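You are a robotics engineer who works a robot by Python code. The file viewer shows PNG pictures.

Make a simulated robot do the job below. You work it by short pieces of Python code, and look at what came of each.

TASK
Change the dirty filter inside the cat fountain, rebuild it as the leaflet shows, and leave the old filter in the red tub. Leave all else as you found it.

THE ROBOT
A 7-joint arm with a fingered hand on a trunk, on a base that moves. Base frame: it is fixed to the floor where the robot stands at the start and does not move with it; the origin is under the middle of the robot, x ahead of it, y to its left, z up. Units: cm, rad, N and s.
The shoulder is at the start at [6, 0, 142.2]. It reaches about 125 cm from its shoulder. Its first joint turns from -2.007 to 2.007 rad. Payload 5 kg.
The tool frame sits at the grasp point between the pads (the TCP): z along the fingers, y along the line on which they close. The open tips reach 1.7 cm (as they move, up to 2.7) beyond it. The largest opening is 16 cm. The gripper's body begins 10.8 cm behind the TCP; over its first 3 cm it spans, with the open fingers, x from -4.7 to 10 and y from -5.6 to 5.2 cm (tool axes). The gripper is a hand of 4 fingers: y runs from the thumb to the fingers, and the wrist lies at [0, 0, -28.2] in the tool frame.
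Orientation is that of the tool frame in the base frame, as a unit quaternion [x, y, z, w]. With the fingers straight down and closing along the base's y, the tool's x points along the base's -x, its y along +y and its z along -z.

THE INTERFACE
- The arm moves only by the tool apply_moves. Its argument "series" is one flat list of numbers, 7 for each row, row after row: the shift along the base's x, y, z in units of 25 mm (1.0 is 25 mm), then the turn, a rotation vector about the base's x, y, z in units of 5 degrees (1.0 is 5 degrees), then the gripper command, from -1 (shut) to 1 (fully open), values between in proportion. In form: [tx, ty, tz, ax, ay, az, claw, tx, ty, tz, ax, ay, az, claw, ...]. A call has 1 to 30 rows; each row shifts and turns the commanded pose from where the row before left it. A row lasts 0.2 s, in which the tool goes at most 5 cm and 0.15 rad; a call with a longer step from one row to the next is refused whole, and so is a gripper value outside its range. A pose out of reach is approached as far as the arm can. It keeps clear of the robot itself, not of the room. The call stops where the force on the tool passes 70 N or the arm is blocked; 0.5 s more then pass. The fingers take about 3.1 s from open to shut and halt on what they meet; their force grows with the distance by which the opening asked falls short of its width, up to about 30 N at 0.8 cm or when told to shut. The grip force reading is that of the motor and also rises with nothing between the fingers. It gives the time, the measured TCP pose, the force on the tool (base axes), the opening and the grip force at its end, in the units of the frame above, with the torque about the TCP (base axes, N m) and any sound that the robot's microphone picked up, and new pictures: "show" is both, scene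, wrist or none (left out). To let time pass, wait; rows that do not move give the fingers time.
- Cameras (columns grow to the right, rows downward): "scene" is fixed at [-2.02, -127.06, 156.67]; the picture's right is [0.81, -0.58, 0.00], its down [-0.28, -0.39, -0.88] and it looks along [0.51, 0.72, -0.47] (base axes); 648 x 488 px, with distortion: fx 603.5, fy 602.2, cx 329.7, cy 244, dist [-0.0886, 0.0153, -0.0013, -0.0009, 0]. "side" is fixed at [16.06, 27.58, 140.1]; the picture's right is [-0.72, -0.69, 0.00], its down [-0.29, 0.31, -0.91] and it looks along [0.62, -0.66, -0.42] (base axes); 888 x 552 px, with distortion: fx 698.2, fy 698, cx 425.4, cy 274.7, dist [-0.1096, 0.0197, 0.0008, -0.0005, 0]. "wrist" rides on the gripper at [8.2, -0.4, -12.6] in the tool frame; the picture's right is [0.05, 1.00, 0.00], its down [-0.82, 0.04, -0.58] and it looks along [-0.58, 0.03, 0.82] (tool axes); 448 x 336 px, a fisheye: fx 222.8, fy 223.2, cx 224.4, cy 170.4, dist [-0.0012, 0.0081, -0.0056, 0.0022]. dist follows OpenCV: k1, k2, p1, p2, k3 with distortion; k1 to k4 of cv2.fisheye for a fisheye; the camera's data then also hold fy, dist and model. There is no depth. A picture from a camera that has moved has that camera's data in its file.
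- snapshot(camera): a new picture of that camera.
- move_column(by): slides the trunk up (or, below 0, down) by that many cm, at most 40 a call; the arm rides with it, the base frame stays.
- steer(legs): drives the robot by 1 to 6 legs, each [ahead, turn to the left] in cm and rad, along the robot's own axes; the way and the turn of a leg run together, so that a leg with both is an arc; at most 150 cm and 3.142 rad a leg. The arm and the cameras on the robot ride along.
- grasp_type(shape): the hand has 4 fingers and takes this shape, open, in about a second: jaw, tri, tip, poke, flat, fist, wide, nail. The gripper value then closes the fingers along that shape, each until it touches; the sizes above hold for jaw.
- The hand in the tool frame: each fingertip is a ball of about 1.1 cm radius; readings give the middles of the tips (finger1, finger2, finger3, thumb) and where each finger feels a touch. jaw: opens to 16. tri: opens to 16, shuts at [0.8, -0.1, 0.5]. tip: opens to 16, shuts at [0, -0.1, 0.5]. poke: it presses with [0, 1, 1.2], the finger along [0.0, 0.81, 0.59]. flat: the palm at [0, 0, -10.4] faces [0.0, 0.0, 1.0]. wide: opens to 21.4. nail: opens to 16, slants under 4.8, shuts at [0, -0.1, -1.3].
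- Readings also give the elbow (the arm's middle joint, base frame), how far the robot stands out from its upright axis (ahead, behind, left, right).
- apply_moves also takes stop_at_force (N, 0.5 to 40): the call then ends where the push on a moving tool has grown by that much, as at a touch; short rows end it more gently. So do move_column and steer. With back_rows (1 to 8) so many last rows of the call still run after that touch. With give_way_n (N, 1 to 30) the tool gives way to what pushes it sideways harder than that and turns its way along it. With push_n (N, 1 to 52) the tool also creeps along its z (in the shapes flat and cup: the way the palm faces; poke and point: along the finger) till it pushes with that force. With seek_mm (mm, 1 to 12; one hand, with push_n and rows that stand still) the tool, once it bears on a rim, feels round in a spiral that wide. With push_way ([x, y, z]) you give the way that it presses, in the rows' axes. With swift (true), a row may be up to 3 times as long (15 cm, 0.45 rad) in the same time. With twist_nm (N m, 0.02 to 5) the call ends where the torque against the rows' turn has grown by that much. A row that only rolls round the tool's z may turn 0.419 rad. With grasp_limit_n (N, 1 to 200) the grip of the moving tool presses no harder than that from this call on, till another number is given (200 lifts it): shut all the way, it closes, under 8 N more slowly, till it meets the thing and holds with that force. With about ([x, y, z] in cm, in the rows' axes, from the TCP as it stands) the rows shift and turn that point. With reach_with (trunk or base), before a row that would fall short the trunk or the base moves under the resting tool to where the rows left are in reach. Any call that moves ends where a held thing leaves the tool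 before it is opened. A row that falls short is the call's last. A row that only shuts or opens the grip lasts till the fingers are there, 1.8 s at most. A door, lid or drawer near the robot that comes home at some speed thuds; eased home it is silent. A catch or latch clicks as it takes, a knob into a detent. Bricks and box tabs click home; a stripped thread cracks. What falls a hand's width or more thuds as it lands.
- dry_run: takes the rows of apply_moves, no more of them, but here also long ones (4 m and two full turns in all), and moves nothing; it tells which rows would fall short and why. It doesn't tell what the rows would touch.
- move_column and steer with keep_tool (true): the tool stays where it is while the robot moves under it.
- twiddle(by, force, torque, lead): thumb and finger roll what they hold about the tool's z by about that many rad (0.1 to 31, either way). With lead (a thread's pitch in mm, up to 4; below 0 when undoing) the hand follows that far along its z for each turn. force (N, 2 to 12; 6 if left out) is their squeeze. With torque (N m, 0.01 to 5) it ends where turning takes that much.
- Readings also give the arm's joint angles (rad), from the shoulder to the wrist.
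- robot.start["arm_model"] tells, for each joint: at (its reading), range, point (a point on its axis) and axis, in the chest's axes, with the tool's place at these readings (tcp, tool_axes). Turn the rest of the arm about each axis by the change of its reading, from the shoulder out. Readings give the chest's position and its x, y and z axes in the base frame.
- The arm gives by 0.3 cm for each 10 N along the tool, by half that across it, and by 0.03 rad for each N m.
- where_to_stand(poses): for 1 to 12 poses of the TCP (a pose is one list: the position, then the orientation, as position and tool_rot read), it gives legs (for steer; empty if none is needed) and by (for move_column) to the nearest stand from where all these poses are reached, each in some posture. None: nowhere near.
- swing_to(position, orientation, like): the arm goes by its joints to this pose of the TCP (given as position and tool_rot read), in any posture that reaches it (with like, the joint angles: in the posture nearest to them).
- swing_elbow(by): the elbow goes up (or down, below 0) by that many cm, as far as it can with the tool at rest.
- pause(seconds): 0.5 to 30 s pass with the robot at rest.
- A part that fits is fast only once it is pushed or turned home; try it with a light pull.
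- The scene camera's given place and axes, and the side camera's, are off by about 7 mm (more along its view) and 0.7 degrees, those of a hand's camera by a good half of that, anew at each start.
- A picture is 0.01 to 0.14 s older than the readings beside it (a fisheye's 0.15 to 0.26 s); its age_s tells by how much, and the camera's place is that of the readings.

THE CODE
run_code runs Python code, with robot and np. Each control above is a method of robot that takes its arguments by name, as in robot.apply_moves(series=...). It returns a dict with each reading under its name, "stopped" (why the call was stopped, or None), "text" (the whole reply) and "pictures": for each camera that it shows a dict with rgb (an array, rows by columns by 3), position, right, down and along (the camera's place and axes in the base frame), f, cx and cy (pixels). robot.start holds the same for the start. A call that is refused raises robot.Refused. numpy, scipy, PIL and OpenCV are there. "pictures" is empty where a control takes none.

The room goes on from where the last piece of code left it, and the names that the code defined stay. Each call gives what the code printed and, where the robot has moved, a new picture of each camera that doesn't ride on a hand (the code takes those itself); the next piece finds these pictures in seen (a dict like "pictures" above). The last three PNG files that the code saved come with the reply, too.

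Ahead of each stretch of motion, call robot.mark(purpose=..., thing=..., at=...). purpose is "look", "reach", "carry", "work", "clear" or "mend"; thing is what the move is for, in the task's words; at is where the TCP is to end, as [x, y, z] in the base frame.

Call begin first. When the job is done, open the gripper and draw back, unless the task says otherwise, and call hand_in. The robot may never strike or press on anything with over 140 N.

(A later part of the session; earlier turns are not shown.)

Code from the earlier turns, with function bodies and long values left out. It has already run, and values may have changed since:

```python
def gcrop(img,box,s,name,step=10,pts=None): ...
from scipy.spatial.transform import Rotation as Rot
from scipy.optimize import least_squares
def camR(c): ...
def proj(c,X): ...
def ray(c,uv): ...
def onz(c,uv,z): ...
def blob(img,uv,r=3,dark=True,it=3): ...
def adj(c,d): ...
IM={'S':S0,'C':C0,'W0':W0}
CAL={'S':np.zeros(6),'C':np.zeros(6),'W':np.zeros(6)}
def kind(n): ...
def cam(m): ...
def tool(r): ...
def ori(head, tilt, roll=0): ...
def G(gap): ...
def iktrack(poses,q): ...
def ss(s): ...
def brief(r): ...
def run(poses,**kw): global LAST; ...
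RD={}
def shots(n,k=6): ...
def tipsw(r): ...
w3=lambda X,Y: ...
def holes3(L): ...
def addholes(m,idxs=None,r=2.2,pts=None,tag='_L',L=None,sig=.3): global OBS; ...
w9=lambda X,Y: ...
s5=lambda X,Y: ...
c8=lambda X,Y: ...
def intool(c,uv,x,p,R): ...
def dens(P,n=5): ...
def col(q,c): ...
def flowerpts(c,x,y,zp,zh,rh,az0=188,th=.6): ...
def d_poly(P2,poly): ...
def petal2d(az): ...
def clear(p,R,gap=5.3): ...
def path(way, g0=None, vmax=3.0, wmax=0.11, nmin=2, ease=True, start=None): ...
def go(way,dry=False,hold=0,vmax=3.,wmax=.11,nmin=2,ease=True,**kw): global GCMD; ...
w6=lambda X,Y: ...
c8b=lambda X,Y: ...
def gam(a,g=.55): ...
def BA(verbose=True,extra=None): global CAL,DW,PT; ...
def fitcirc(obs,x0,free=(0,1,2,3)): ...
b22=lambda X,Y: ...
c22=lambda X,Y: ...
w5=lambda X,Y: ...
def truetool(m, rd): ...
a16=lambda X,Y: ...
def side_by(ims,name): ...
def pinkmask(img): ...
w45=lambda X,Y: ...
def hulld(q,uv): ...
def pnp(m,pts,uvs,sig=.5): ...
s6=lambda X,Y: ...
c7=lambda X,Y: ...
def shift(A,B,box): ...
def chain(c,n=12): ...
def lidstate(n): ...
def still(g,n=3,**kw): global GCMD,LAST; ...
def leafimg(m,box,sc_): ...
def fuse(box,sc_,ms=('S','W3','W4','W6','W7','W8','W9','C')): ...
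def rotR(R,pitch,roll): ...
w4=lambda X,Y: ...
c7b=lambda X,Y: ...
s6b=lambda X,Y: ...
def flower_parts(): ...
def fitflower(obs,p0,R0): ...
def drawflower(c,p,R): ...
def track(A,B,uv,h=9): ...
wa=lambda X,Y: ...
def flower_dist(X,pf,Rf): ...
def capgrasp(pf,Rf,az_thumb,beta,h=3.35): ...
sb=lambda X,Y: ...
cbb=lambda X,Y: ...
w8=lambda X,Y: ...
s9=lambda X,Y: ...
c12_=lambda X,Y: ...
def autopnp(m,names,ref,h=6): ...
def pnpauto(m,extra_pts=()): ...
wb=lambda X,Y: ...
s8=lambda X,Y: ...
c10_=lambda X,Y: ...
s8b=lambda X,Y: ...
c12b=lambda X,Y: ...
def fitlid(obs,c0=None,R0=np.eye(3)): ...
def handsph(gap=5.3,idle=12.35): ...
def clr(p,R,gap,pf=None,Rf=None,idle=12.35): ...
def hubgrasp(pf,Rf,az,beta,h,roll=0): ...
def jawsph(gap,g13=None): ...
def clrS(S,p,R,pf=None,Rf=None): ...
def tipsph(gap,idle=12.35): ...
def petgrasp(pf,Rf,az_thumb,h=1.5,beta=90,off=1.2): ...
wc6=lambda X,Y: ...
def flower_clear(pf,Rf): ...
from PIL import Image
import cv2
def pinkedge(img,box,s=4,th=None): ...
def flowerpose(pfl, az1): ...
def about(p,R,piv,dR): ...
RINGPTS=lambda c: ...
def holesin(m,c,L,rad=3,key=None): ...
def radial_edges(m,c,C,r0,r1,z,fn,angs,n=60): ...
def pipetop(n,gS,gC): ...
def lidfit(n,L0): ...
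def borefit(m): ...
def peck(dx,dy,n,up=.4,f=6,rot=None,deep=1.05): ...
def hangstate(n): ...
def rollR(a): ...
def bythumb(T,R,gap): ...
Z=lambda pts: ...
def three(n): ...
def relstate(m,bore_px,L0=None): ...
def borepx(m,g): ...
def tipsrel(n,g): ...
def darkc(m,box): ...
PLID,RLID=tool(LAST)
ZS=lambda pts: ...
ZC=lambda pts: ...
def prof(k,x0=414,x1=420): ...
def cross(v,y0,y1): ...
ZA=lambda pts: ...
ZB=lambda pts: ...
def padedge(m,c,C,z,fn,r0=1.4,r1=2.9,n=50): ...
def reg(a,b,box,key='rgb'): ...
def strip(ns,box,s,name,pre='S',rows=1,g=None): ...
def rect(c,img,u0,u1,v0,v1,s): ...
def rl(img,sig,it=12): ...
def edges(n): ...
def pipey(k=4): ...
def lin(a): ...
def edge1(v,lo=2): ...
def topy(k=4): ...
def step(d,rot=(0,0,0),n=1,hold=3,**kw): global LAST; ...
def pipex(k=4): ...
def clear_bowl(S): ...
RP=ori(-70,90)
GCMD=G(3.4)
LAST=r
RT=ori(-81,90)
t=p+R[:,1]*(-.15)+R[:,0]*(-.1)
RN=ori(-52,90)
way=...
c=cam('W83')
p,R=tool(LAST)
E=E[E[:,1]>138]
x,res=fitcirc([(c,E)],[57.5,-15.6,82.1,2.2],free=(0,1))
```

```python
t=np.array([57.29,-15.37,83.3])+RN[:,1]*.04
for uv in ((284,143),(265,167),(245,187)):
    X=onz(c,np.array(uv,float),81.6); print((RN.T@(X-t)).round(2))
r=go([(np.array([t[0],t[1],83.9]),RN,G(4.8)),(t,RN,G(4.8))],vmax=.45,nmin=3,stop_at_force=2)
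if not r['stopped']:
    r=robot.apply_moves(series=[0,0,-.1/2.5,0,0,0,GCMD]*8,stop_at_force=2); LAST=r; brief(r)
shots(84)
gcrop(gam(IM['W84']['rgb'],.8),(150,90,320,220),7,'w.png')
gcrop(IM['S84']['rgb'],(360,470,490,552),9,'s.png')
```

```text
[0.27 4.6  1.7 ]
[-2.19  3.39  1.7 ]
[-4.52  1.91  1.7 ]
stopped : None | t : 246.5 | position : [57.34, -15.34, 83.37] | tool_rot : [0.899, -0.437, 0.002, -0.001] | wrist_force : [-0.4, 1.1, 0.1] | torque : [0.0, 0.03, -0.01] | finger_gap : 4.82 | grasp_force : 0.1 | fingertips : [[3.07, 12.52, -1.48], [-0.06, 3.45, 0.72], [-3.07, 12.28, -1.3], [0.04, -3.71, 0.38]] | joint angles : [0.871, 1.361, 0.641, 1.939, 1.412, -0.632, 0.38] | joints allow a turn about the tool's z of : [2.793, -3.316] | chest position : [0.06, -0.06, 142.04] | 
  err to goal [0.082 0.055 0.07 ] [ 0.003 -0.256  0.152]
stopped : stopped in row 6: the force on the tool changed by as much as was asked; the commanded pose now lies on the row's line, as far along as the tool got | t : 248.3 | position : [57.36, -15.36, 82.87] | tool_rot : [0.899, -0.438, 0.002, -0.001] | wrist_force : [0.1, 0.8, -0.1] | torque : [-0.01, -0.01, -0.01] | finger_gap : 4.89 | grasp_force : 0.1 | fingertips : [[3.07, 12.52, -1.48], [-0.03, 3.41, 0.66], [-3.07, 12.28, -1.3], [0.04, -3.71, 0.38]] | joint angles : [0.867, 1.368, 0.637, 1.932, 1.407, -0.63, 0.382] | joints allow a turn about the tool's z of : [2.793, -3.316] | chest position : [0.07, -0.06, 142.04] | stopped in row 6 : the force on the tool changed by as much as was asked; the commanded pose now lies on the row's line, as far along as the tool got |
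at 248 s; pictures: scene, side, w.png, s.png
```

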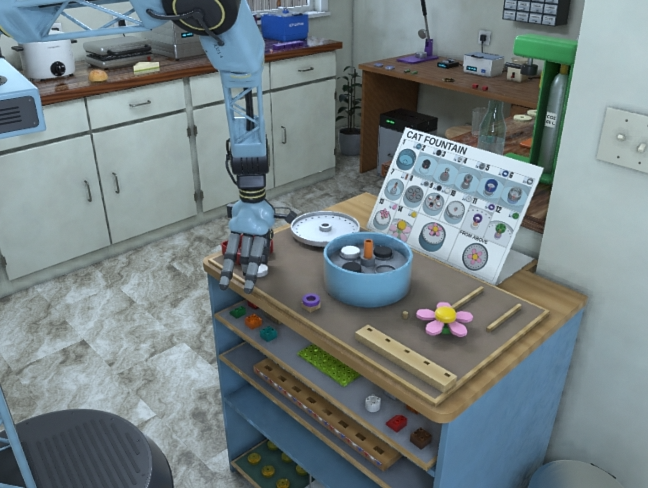

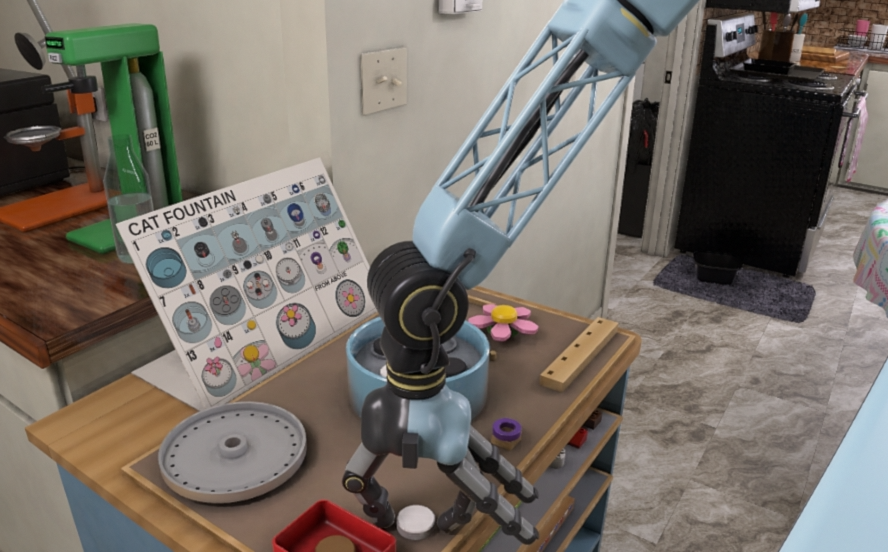

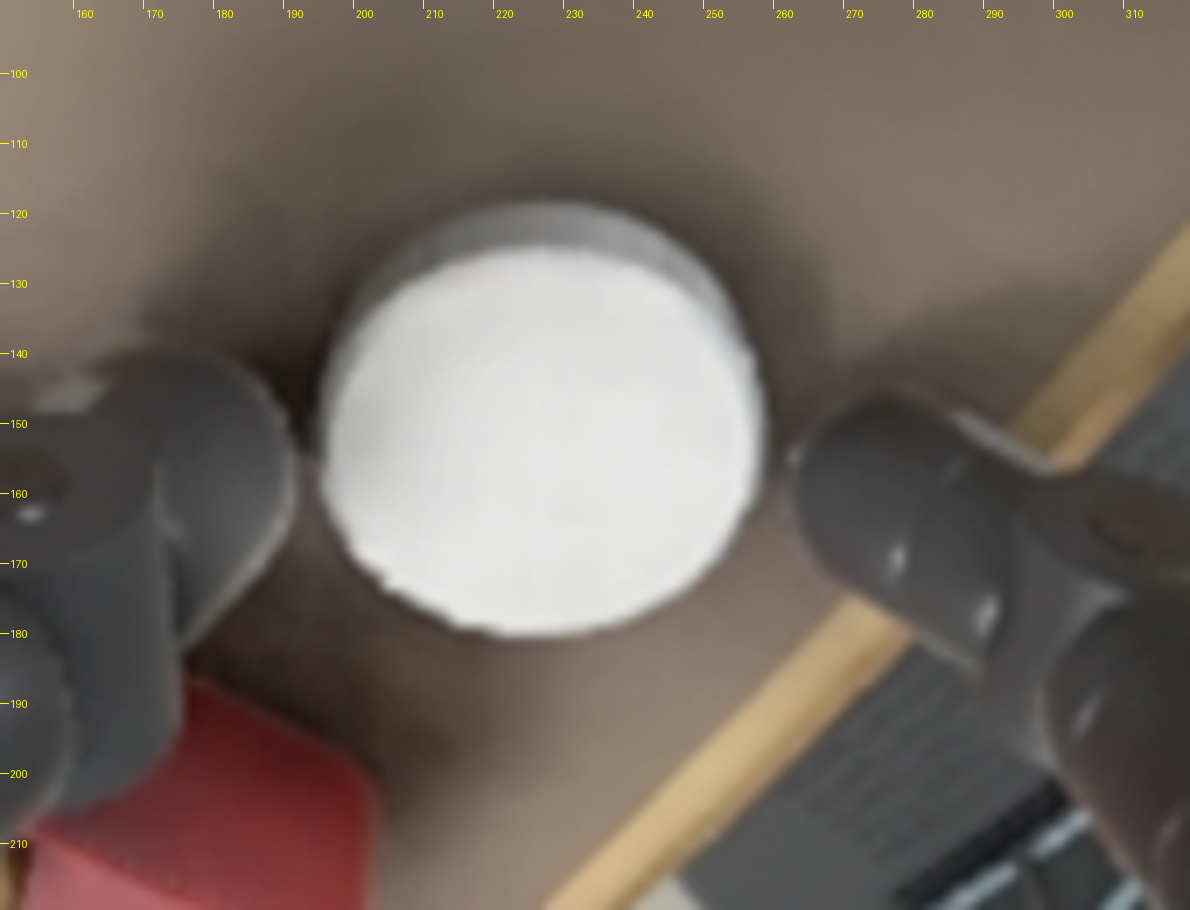

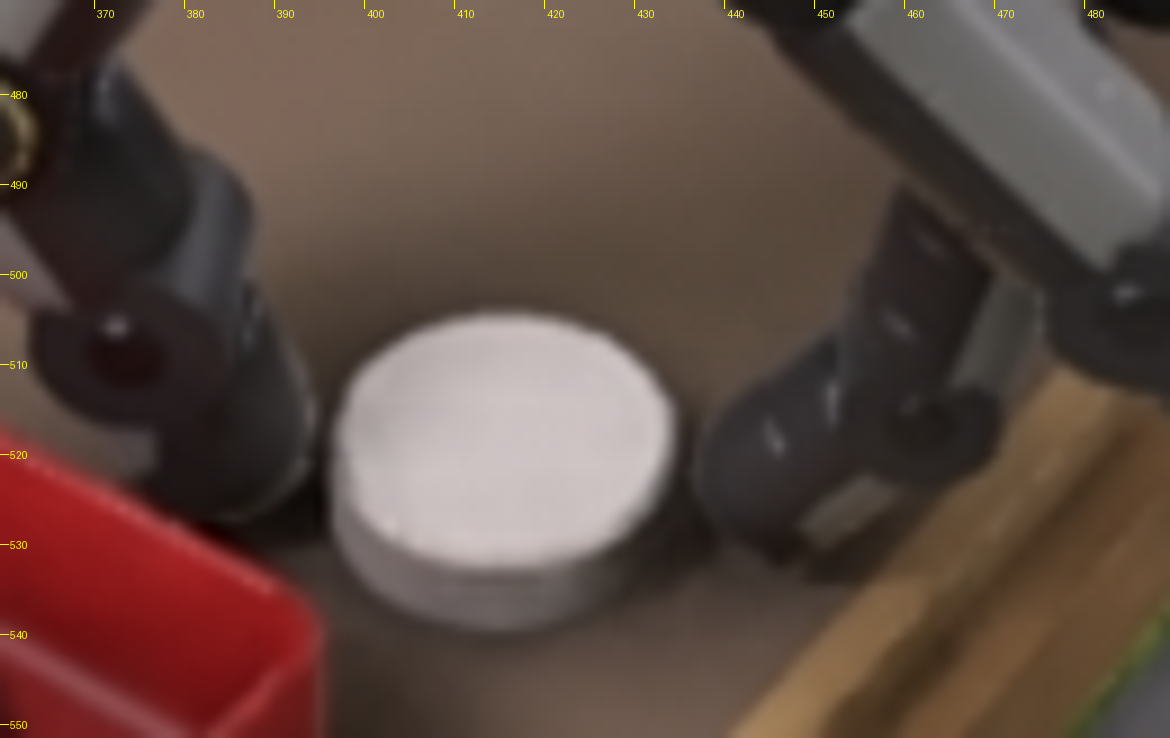

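```python
c=cam('W84'); p,R=tool(LAST)
E=padedge('W84',c,(57.3,-15.4),82.05,lambda s:s[:,2]); E=E[E[:,1]>150]
x,res=fitcirc([(c,E)],[57.3,-15.4,82.05,2.2],free=(0,1,2)); print(x,res,(R.T@(x[:3]-p)).round(2))
for z in (82.0,82.1):
    x,res=fitcirc([(c,E)],[57.3,-15.4,z,2.2],free=(0,1)); print(x,(R.T@(x[:3]-p)).round(2))
c2=cam('W79'); p2,R2=tool(RD[79])
E=padedge('W79',c2,(76.4,-40.1),87.85,lambda s:s[:,0]-s[:,2]); E=E[E[:,1]>150]
x,res=fitcirc([(c2,E)],[76.4,-40.1,87.85,2.2],free=(0,1,2)); print('old',x,(R2.T@(x[:3]-p2)).round(2))
```

```text
[ 57.253 -15.105  81.839   2.2  ] [ 0.6  0.3 -0.  -0.7 -0.6  0.1 -0.2 -0.2  0.1  0.3  0.3  0.2  0.2  0.2  0.1 -0.2 -0.5] [-0.27 -0.07  1.03]
[ 57.344 -15.204  82.      2.2  ] [-0.14 -0.08  0.87]
[ 57.4   -15.265  82.1     2.2  ] [-0.05 -0.09  0.77]
old [ 76.286 -39.556  87.702   2.2  ] [-0.66 -0.1   0.83]
at 248 s; pictures: none, as the robot has not moved
```

```python
c=cam('W84'); p,R=tool(LAST)
def ballpts(c,p,R,X,r):
    X=p+R@np.array(X); d=X-c['position']; d/=np.linalg.norm(d); a=np.cross(d,[0,0,1.]); a/=np.linalg.norm(a); b=np.cross(d,a)
    return [tuple(q) for q in proj(c,[X+r*(a*np.cos(t)+b*np.sin(t)) for t in np.linspace(0,6.28,30)])]
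pts=ballpts(c,p,R,(0,-3.71,.38),1.3)+ballpts(c,p,R,(0,3.41,.66),1.1)
for z in (.75,1.85):
    pts+=[tuple(q)+((0,0,255),) for q in proj(c,[p+R@np.array([2.2*np.cos(t),-.08+2.2*np.sin(t),z]) for t in np.linspace(0,6.28,40)])]
gcrop(gam(IM['W84']['rgb'],.8),(150,100,310,200),8,'w.png',pts=pts)
c=cam('W80'); p,R=tool(RD[80])
pts=ballpts(c,p,R,(0,-3.15,.44),1.3)+ballpts(c,p,R,(0,3.13,.64),1.1)
for z in (.65,1.75):
    pts+=[tuple(q)+((0,0,255),) for q in proj(c,[p+R@np.array([2.2*np.cos(t),2.2*np.sin(t),z]) for t in np.linspace(0,6.28,40)])]
gcrop(gam(IM['W80']['rgb'],.8),(150,100,310,200),8,'c.png',pts=pts)
```

```text
at 248 s; pictures: w.png, c.png
```

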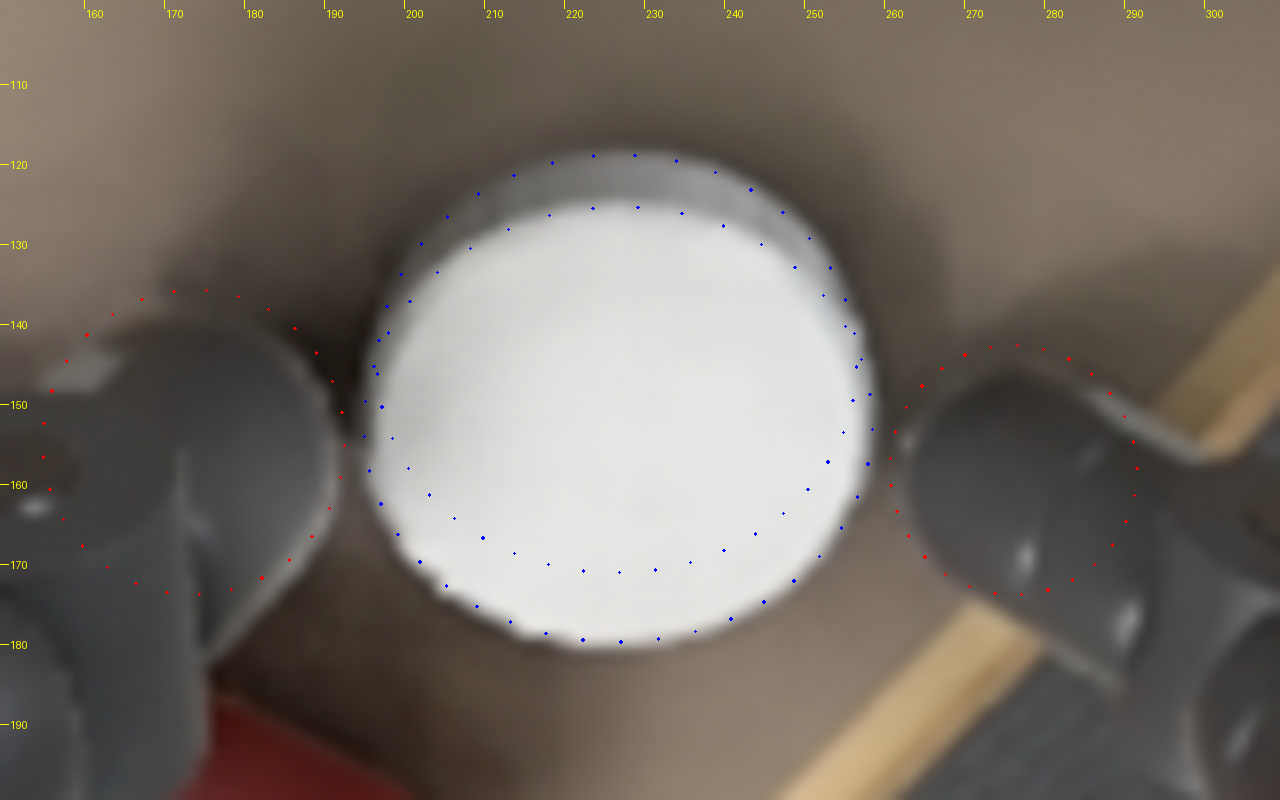

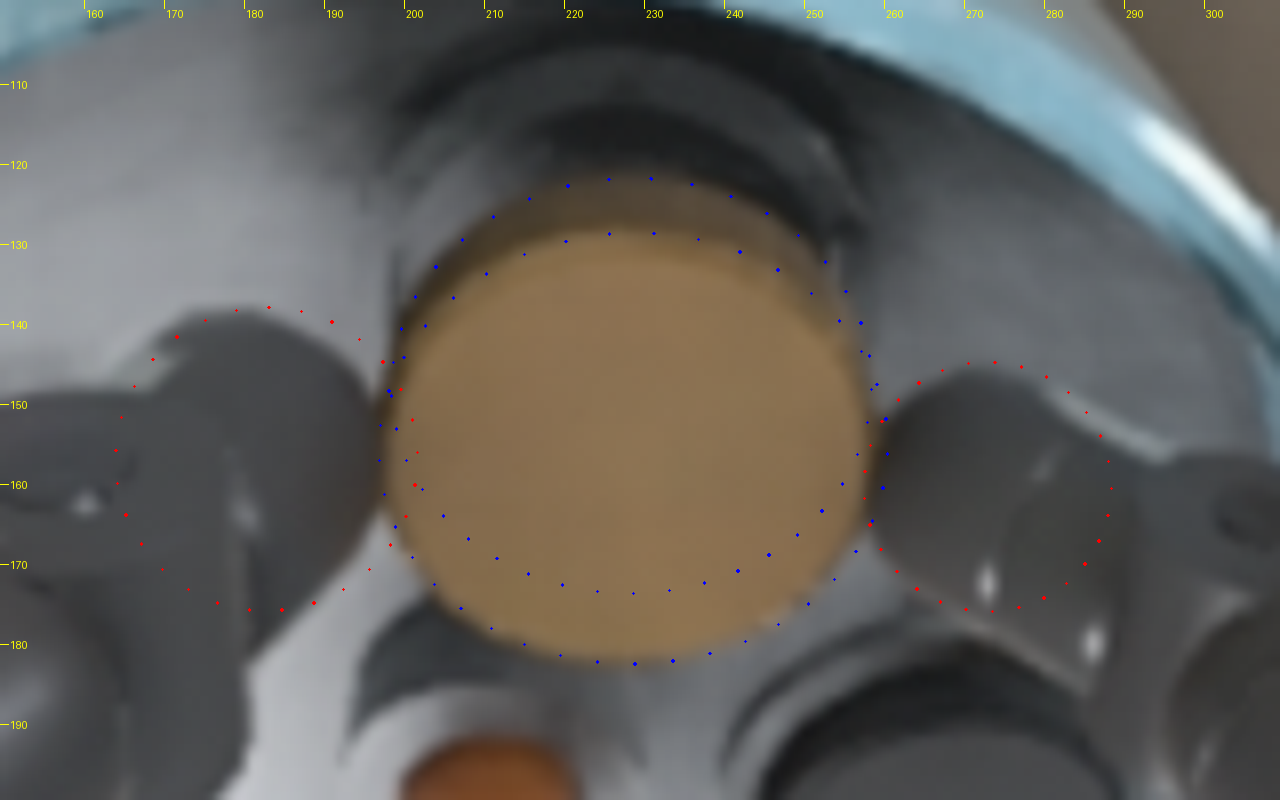

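```python
# rigid wrist camera in the tool frame: mean over stored pictures
rel=[];rot=[]
for n in [k for k in RD if isinstance(k,int) and k>=54]:
    c=adj(IM['W%d'%n],CAL[kind('W%d'%n)]); p,R=tool(RD[n]); rel.append(R.T@(c['position']-p)); rot.append(R.T@camR(c).T)
rel=np.array(rel); print(rel.mean(0),rel.std(0)); RM=Rot.from_matrix(rot); Rm=RM.mean(); print(np.degrees((RM*Rm.inv()).as_rotvec().std(0)))
def camT(p=None,R=None):
    if p is None: p,R=np.zeros(3),np.eye(3)
    c=dict(IM['W84']); M=R@Rm.as_matrix(); c['position']=p+R@rel.mean(0); c['right'],c['down'],c['along']=M[:,0],M[:,1],M[:,2]; return c
cT=camT(); print(proj(cT,[(0,-3.71,.38),(0,3.41,.66),(0,-.08,.75)]), proj(cam('W84'),[tool(RD[84])[0]+tool(RD[84])[1]@np.array(v) for v in [(0,-3.71,.38),(0,3.41,.66),(0,-.08,.75)]]))
p,R=tool(LAST); d=R[:,0]*.15+[0,0,-.05]
r=robot.apply_moves(series=list(d/2.5)+[0,0,0,G(4.8)]+[0,0,0,0,0,0,G(3.4)]*4,grasp_limit_n=2.5); LAST=r; GCMD=G(3.4); brief(r)
shots(85)
gcrop(gam(IM['W85']['rgb'],.8),(150,100,310,200),8,'w.png')
```

```text
[  8.193  -0.739 -12.39 ] [0.081 0.087 0.106]
[0.08  0.084 0.079]
[[173.273 155.685]
 [274.983 159.044]
 [225.948 155.437]] [[173.729 154.798]
 [276.171 158.282]
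 [226.83  154.601]]
stopped : None | t : 250.2 | position : [57.45, -15.48, 82.89] | tool_rot : [0.899, -0.438, 0.002, -0.001] | wrist_force : [-0.2, -0.3, 0.6] | mean force : [0.02, 0.17, -0.01] | torque : [0.0, -0.01, -0.01] | finger_gap : 4.13 | grasp_force : 2.8 | fingertips : [[3.03, 11.22, -0.56], [0.05, 3.06, 0.64], [-2.95, 11.38, -0.55], [0.01, -3.22, 0.47]] | touch : [None, [-0.09, 2.18, 0.57], None, [0.06, -2.16, 0.58]] | joint angles : [0.869, 1.368, 0.637, 1.93, 1.41, -0.628, 0.379] | joints allow a turn about the tool's z of : [2.793, -3.316] | chest position : [0.06, -0.05, 142.04] |
at 250 s; pictures: scene, side, w.png
```

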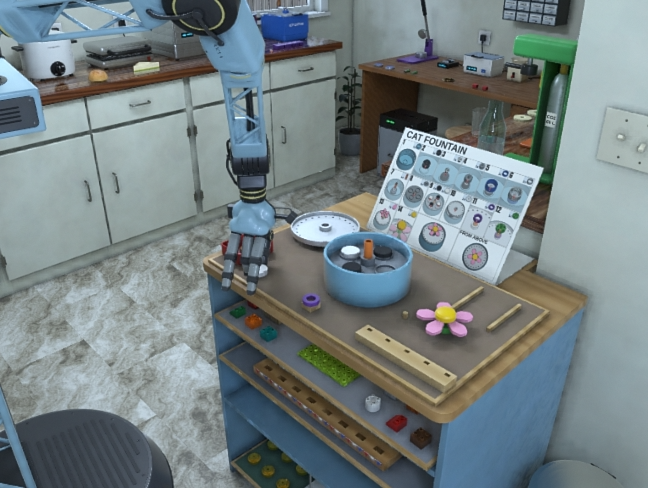

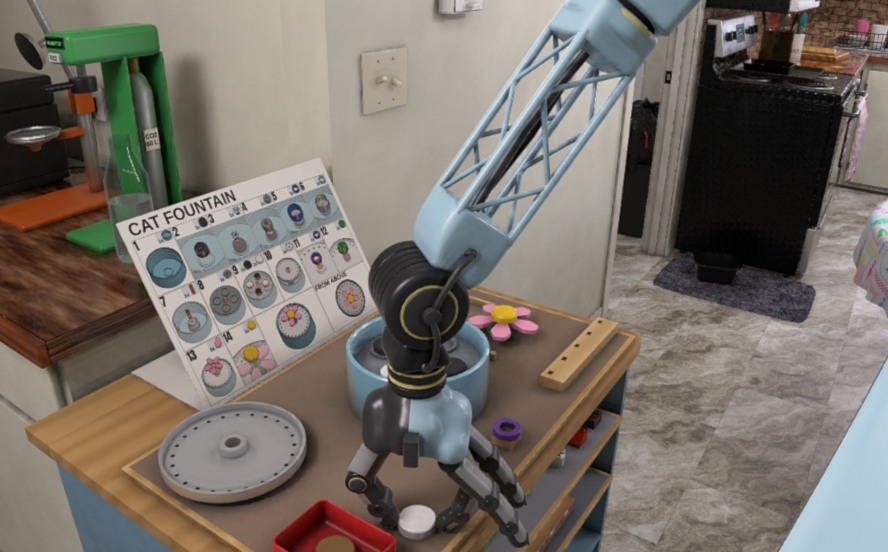

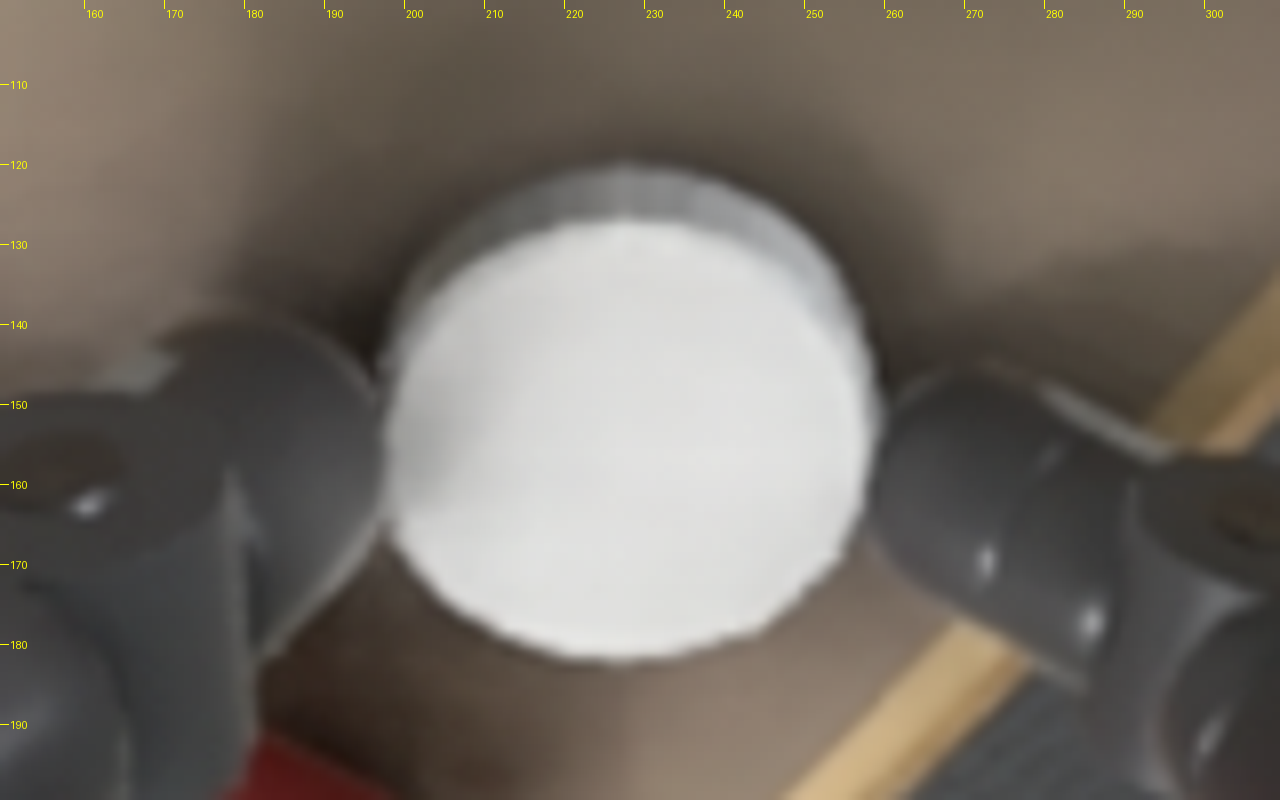

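```python
robot.mark(purpose='carry',thing='new filter',at=[76.35,-40.1,88.6])
p,R=tool(LAST)
way=[(p+[0.1,-.1,2.0],RN,GCMD),(np.array([60.5,-20.5,91.5]),ori(-57,90),GCMD),(np.array([69.5,-33.5,96.2]),ori(-65,90),GCMD),(np.array([75.6,-39.7,95.0]),ori(-69,90),GCMD),(np.array([76.35,-40.1,92.5]),RP,GCMD),(np.array([76.35,-40.1,90.3]),RP,GCMD)]
ps=go(way,dry=True,vmax=2.5)
r=go(way,vmax=2.5,hold=1)
shots(86)
ims=[gcrop(gam(IM['W%d'%n]['rgb'],.6),(175,85,285,195),6,None) for n in (80,86)]
o=Image.new('RGB',(1320,660)); o.paste(ims[0],(0,0)); o.paste(ims[1],(660,0)); o.save('w.png')
strip([80,86],(405,305,475,365),9.5,'s.png',g=.7)
```

```text
21 every row is in reach
stopped : None | t : 255.0 | position : [76.3, -39.99, 90.27] | tool_rot : [0.821, -0.571, 0.002, 0.001] | wrist_force : [0.1, 0.3, -1.1] | torque : [-0.04, 0.02, -0.02] | finger_gap : 4.13 | grasp_force : 2.5 | fingertips : [[3.03, 11.22, -0.56], [0.05, 3.06, 0.64], [-2.99, 11.47, -0.51], [0.01, -3.22, 0.47]] | touch : [None, [-0.07, 2.17, 0.59], None, [0.17, -2.07, 0.67]] | joint angles : [0.944, 1.473, 0.827, 1.194, 1.998, -0.939, -0.286] | joints allow a turn about the tool's z of : [3.665, -2.793] | chest position : [-0.04, -0.05, 142.29] | 
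  err to goal [-0.05  0.11 -0.03] [-0.225 -0.122  0.363]
at 255 s; pictures: scene, side, w.png, s.png
```

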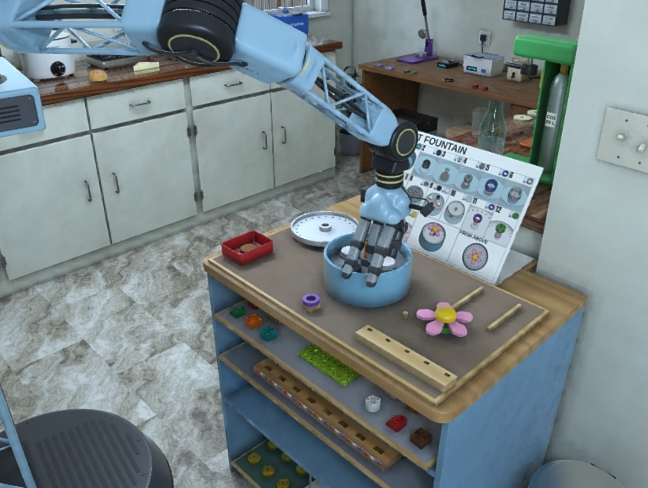

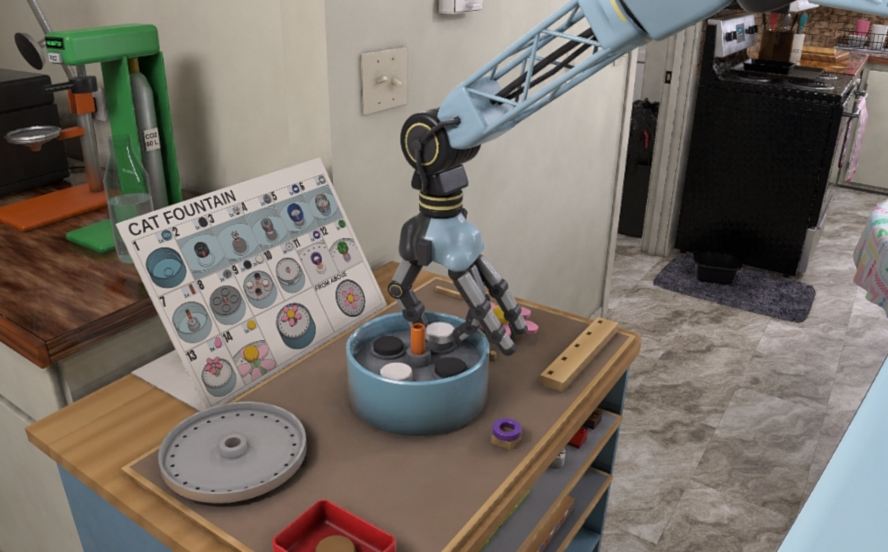

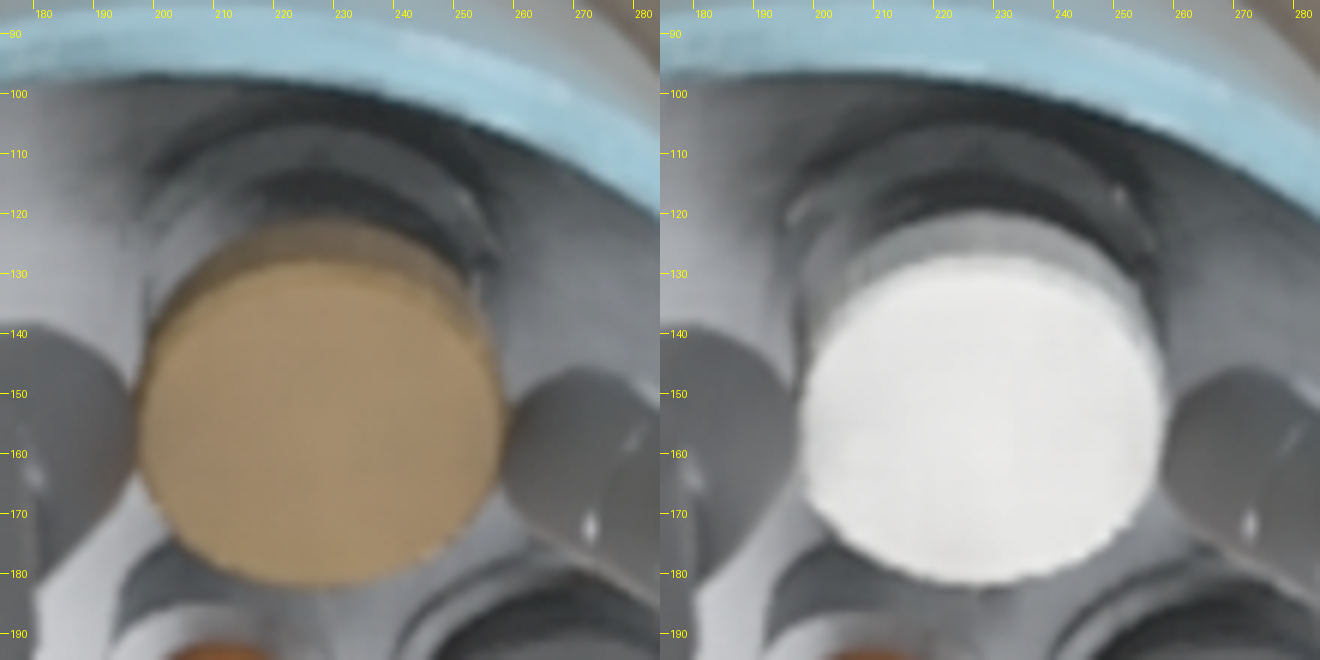

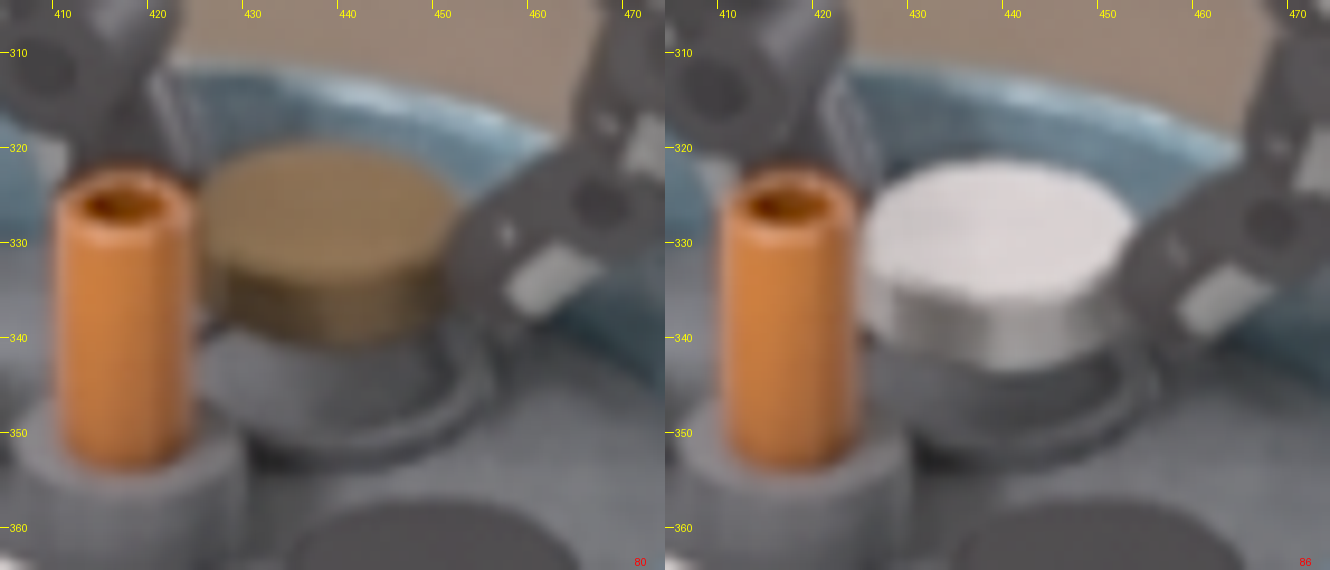

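```python
cT=camT()
def toolz(uv,z):
    d=ray(cT,np.array(uv,float)); t=(z-cT['position'][2])/d[:,2]; return (cT['position']+d*t[:,None])
def rimedge(n,y0,y1,xs):
    g=IM['W%d'%n]['rgb'].astype(float).mean(2); out=[]
    for x in xs:
        off=int(round((x-227.5)**2/62)); col=cv2.GaussianBlur(g[y0+off:y1+off,x-1:x+2].mean(1)[:,None],(1,3),.7)[:,0]; d=np.gradient(col); k=np.argmax(d[1:-1])+1
        k=k+.5*(d[k-1]-d[k+1])/(d[k-1]-2*d[k]+d[k+1]); out.append((x,y0+off+k))
    return np.array(out)
xs=range(208,249,4)
for n,y0,y1,dz in ((79,110,120,0),(80,100,110,1.98),(86,100,110,1.65)):
    E=rimedge(n,y0,y1,xs); X=toolz(E,1.5+dz)
    s=least_squares(lambda v:np.hypot(X[:,0]-v[0],X[:,1]-v[1])-2.75,[0,0],loss='soft_l1',f_scale=.03)
    print(n,E[:,1].round(1),s.x.round(2),s.fun.round(2))
for n in (79,80,86):
    print(n,RD[n]['position'],blob(IM['S%d'%n]['rgb'],np.array((467.5,{79:337.5,80:325.7,86:328}[n])),2.5).round(2), blob(IM['S%d'%n]['rgb'],np.array((409,{79:322.5,80:311.7,86:314}[n])),2.5).round(2))
```

```text
79 [120.8 119.  117.1 115.  114.1 113.9 114.6 115.2 116.5 117.9 120.3] [-0.02  0.12] [-0.03 -0.05 -0.02  0.05  0.07  0.07  0.02  0.02 -0.01 -0.02 -0.06]
80 [110.7 109.1 107.2 106.2 105.6 105.4 106.2 106.9 108.3 110.2 112.9] [-0.08 -0.02] [-0.01 -0.03  0.    0.01  0.02  0.03 -0.    0.01 -0.   -0.01 -0.02]
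86 [110.5 108.7 106.8 106.  105.6 105.4 106.2 107.  108.3 110.4 114.1] [ 0.04 -0.09] [-0.03 -0.04  0.01  0.01  0.01  0.03 -0.    0.01  0.   -0.   -0.08]
79 [76.41, -40.21, 88.53] [467.22 337.41] [409.75 323.43]
80 [76.28, -40.03, 90.69] [467.57 325.74] [410.76 312.35]
86 [76.3, -39.99, 90.27] [468.59 327.84] [410.86 314.7 ]
at 255 s; pictures: none, as the robot has not moved
```

```python
p,R=tool(LAST); d=R[:,1]*(-.07)
rows=list((d+[0,0,-.4])/2.5)+[0,0,0,GCMD]+[0,0,-.4/2.5,0,0,0,GCMD]+[0,0,-.3/2.5,0,0,0,GCMD]+[0,0,-.12/2.5,0,0,0,GCMD]*8
r=robot.apply_moves(series=rows,stop_at_force=2); LAST=r; brief(r)
shots(87)
ims=[gcrop(gam(IM['W%d'%n]['rgb'],.6),(175,95,285,205),6,None) for n in (79,87)]
o=Image.new('RGB',(1320,660)); o.paste(ims[0],(0,0)); o.paste(ims[1],(660,0)); o.save('w.png')
strip([79,87],(405,305,475,365),9.5,'s.png',g=.7)
```

```text
stopped : stopped in row 9: the force on the tool changed by as much as was asked; the commanded pose now lies on the row's line, as far along as the tool got | t : 257.4 | position : [76.39, -39.98, 88.64] | tool_rot : [0.822, -0.57, 0.002, 0.001] | wrist_force : [0.2, -1.0, 0.0] | torque : [0.03, 0.0, 0.0] | finger_gap : 4.18 | grasp_force : 2.6 | fingertips : [[3.03, 11.22, -0.56], [0.05, 3.06, 0.64], [-2.99, 11.47, -0.51], [0.01, -3.22, 0.47]] | touch : [None, [-0.14, 2.22, 0.63], None, [0.02, -2.43, 0.86]] | joint angles : [0.937, 1.499, 0.82, 1.171, 1.991, -0.929, -0.291] | joints allow a turn about the tool's z of : [3.665, -2.618] | chest position : [-0.03, -0.06, 142.28] | stopped in row 9 : the force on the tool changed by as much as was asked; the commanded pose now lies on the row's line, as far along as the tool got |
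at 257 s; pictures: scene, side, w.png, s.png
```

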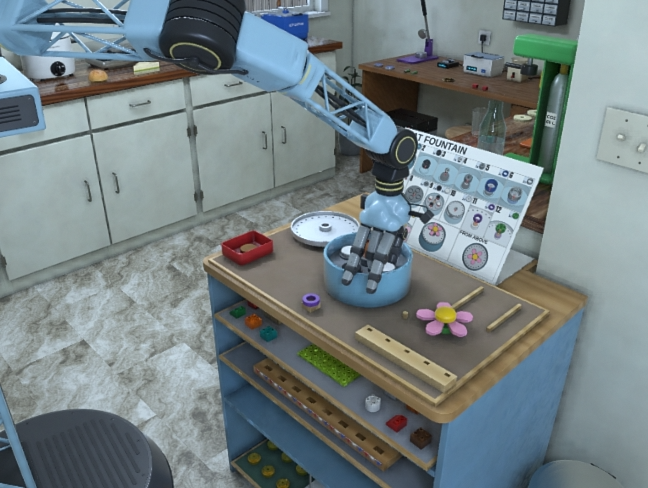

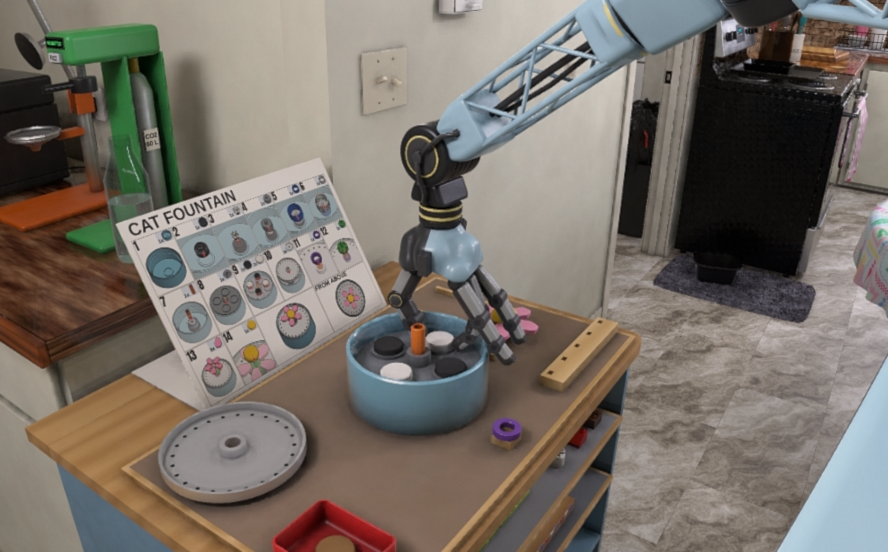

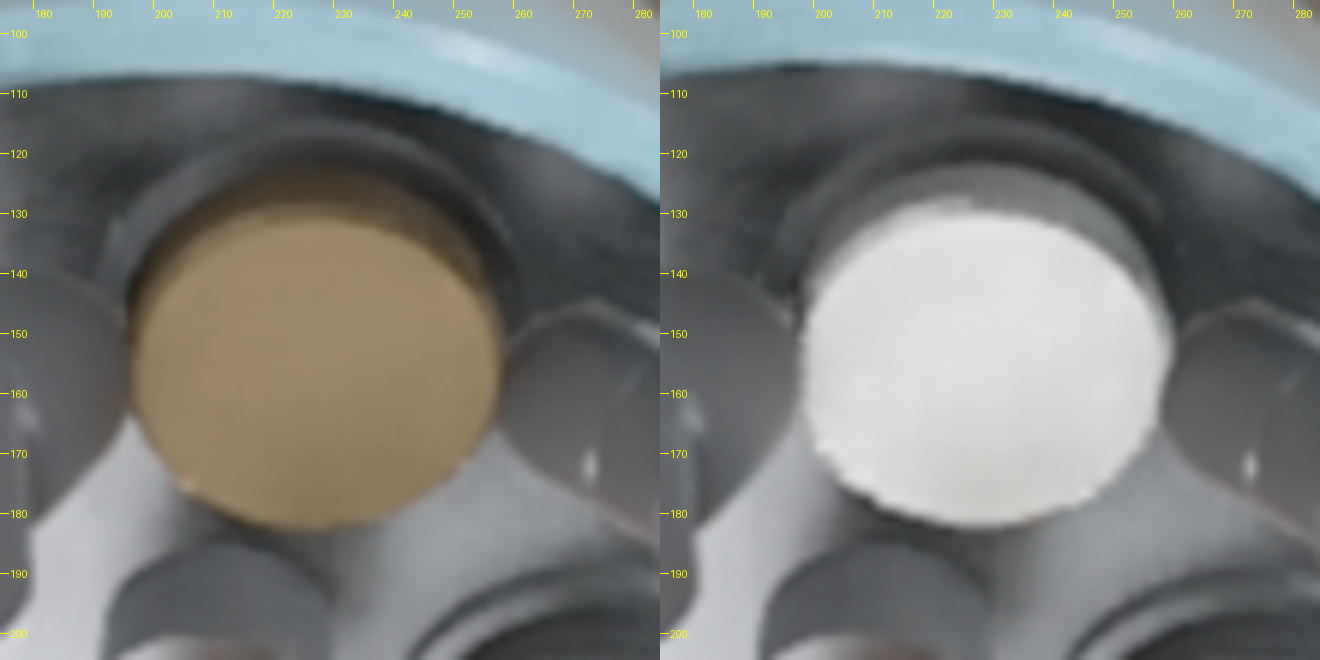

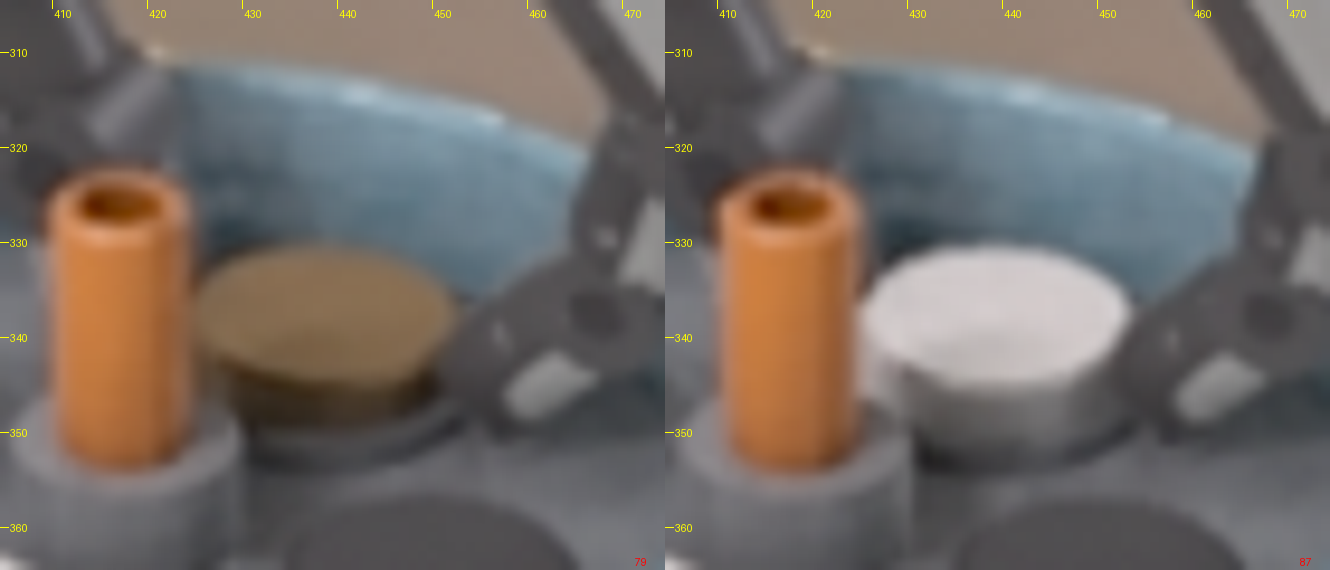

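```python
robot.mark(purpose='clear',thing='new filter',at=[76.8,-39.5,96.0])
r=still(G(4.75),1)
p,R=tool(LAST)
r=go([(p+[0,0,2.0],RP,G(4.75)),(np.array([76.7,-39.8,94.0]),ori(-66,90),G(5.5)),(np.array([77.2,-38.5,96.3]),ori(-58,90),G(8))],vmax=1.8,wmax=.1)
robot.mark(purpose='reach',thing='lid',at=[82.86,-7.81,84.4])
r=robot.grasp_type(shape='jaw'); LAST=r; GCMD=1.; brief(r)
shots(88)
gcrop(IM['S88']['rgb'],(340,290,500,400),8,'s.png')
gcrop(gam(IM['W88']['rgb'],.7),(100,40,350,240),5,'w.png')
print(PLID,Rot.from_matrix(RLID@ori(8,90).T).as_rotvec()*57.3)
```

```text
stopped : None | t : 258.5 | position : [76.39, -39.99, 88.64] | tool_rot : [0.821, -0.571, 0.002, 0.001] | wrist_force : [0.9, 0.0, 0.9] | mean force : [-0.02, 0.1, 0.82] | torque : [-0.01, 0.0, 0.0] | finger_gap : 4.63 | grasp_force : 0.0 | fingertips : [[3.03, 11.22, -0.56], [-0.03, 3.24, 0.61], [-2.97, 11.34, -0.49], [0.0, -3.53, 0.38]] | touch : [None, None, None, [-0.7, -3.92, 1.77]] | joint angles : [0.937, 1.499, 0.82, 1.171, 1.991, -0.929, -0.291] | joints allow a turn about the tool's z of : [3.665, -2.618] | chest position : [-0.03, -0.06, 142.28] | 
stopped : None | t : 260.2 | position : [77.07, -38.5, 96.35] | tool_rot : [0.874, -0.485, -0.001, 0.002] | wrist_force : [-0.1, -0.8, 0.7] | torque : [-0.03, -0.01, 0.01] | finger_gap : 7.6 | grasp_force : 0.1 | fingertips : [[3.04, 12.51, -1.49], [0.04, 4.94, 0.62], [-3.02, 12.44, -1.55], [0.02, -5.06, 0.4]] | joint angles : [0.956, 1.403, 0.885, 1.25, 2.002, -1.005, -0.452] | joints allow a turn about the tool's z of : [3.84, -2.618] | chest position : [-0.04, -0.06, 142.28] | 
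  err to goal [-0.13  0.    0.05] [-0.145  0.211 -0.054]
stopped : None | t : 261.1 | position : [77.08, -38.51, 96.3] | tool_rot : [0.874, -0.486, -0.002, 0.002] | wrist_force : [0.3, -0.4, -0.1] | torque : [-0.01, -0.01, 0.01] | finger_gap : 15.92 | grasp_force : 0.0 | fingertips : [[3.06, 9.08, 0.6], [0.03, 8.69, 0.66], [-3.05, 9.12, 0.6], [0.08, -8.8, 0.59]] | joint angles : [0.958, 1.405, 0.885, 1.25, 2.004, -1.005, -0.45] | chest position : [-0.02, -0.07, 142.28] | 
[82.86 -7.81 84.39] [-1.487 -0.104  0.032]
at 261 s; pictures: scene, side, s.png, w.png
```

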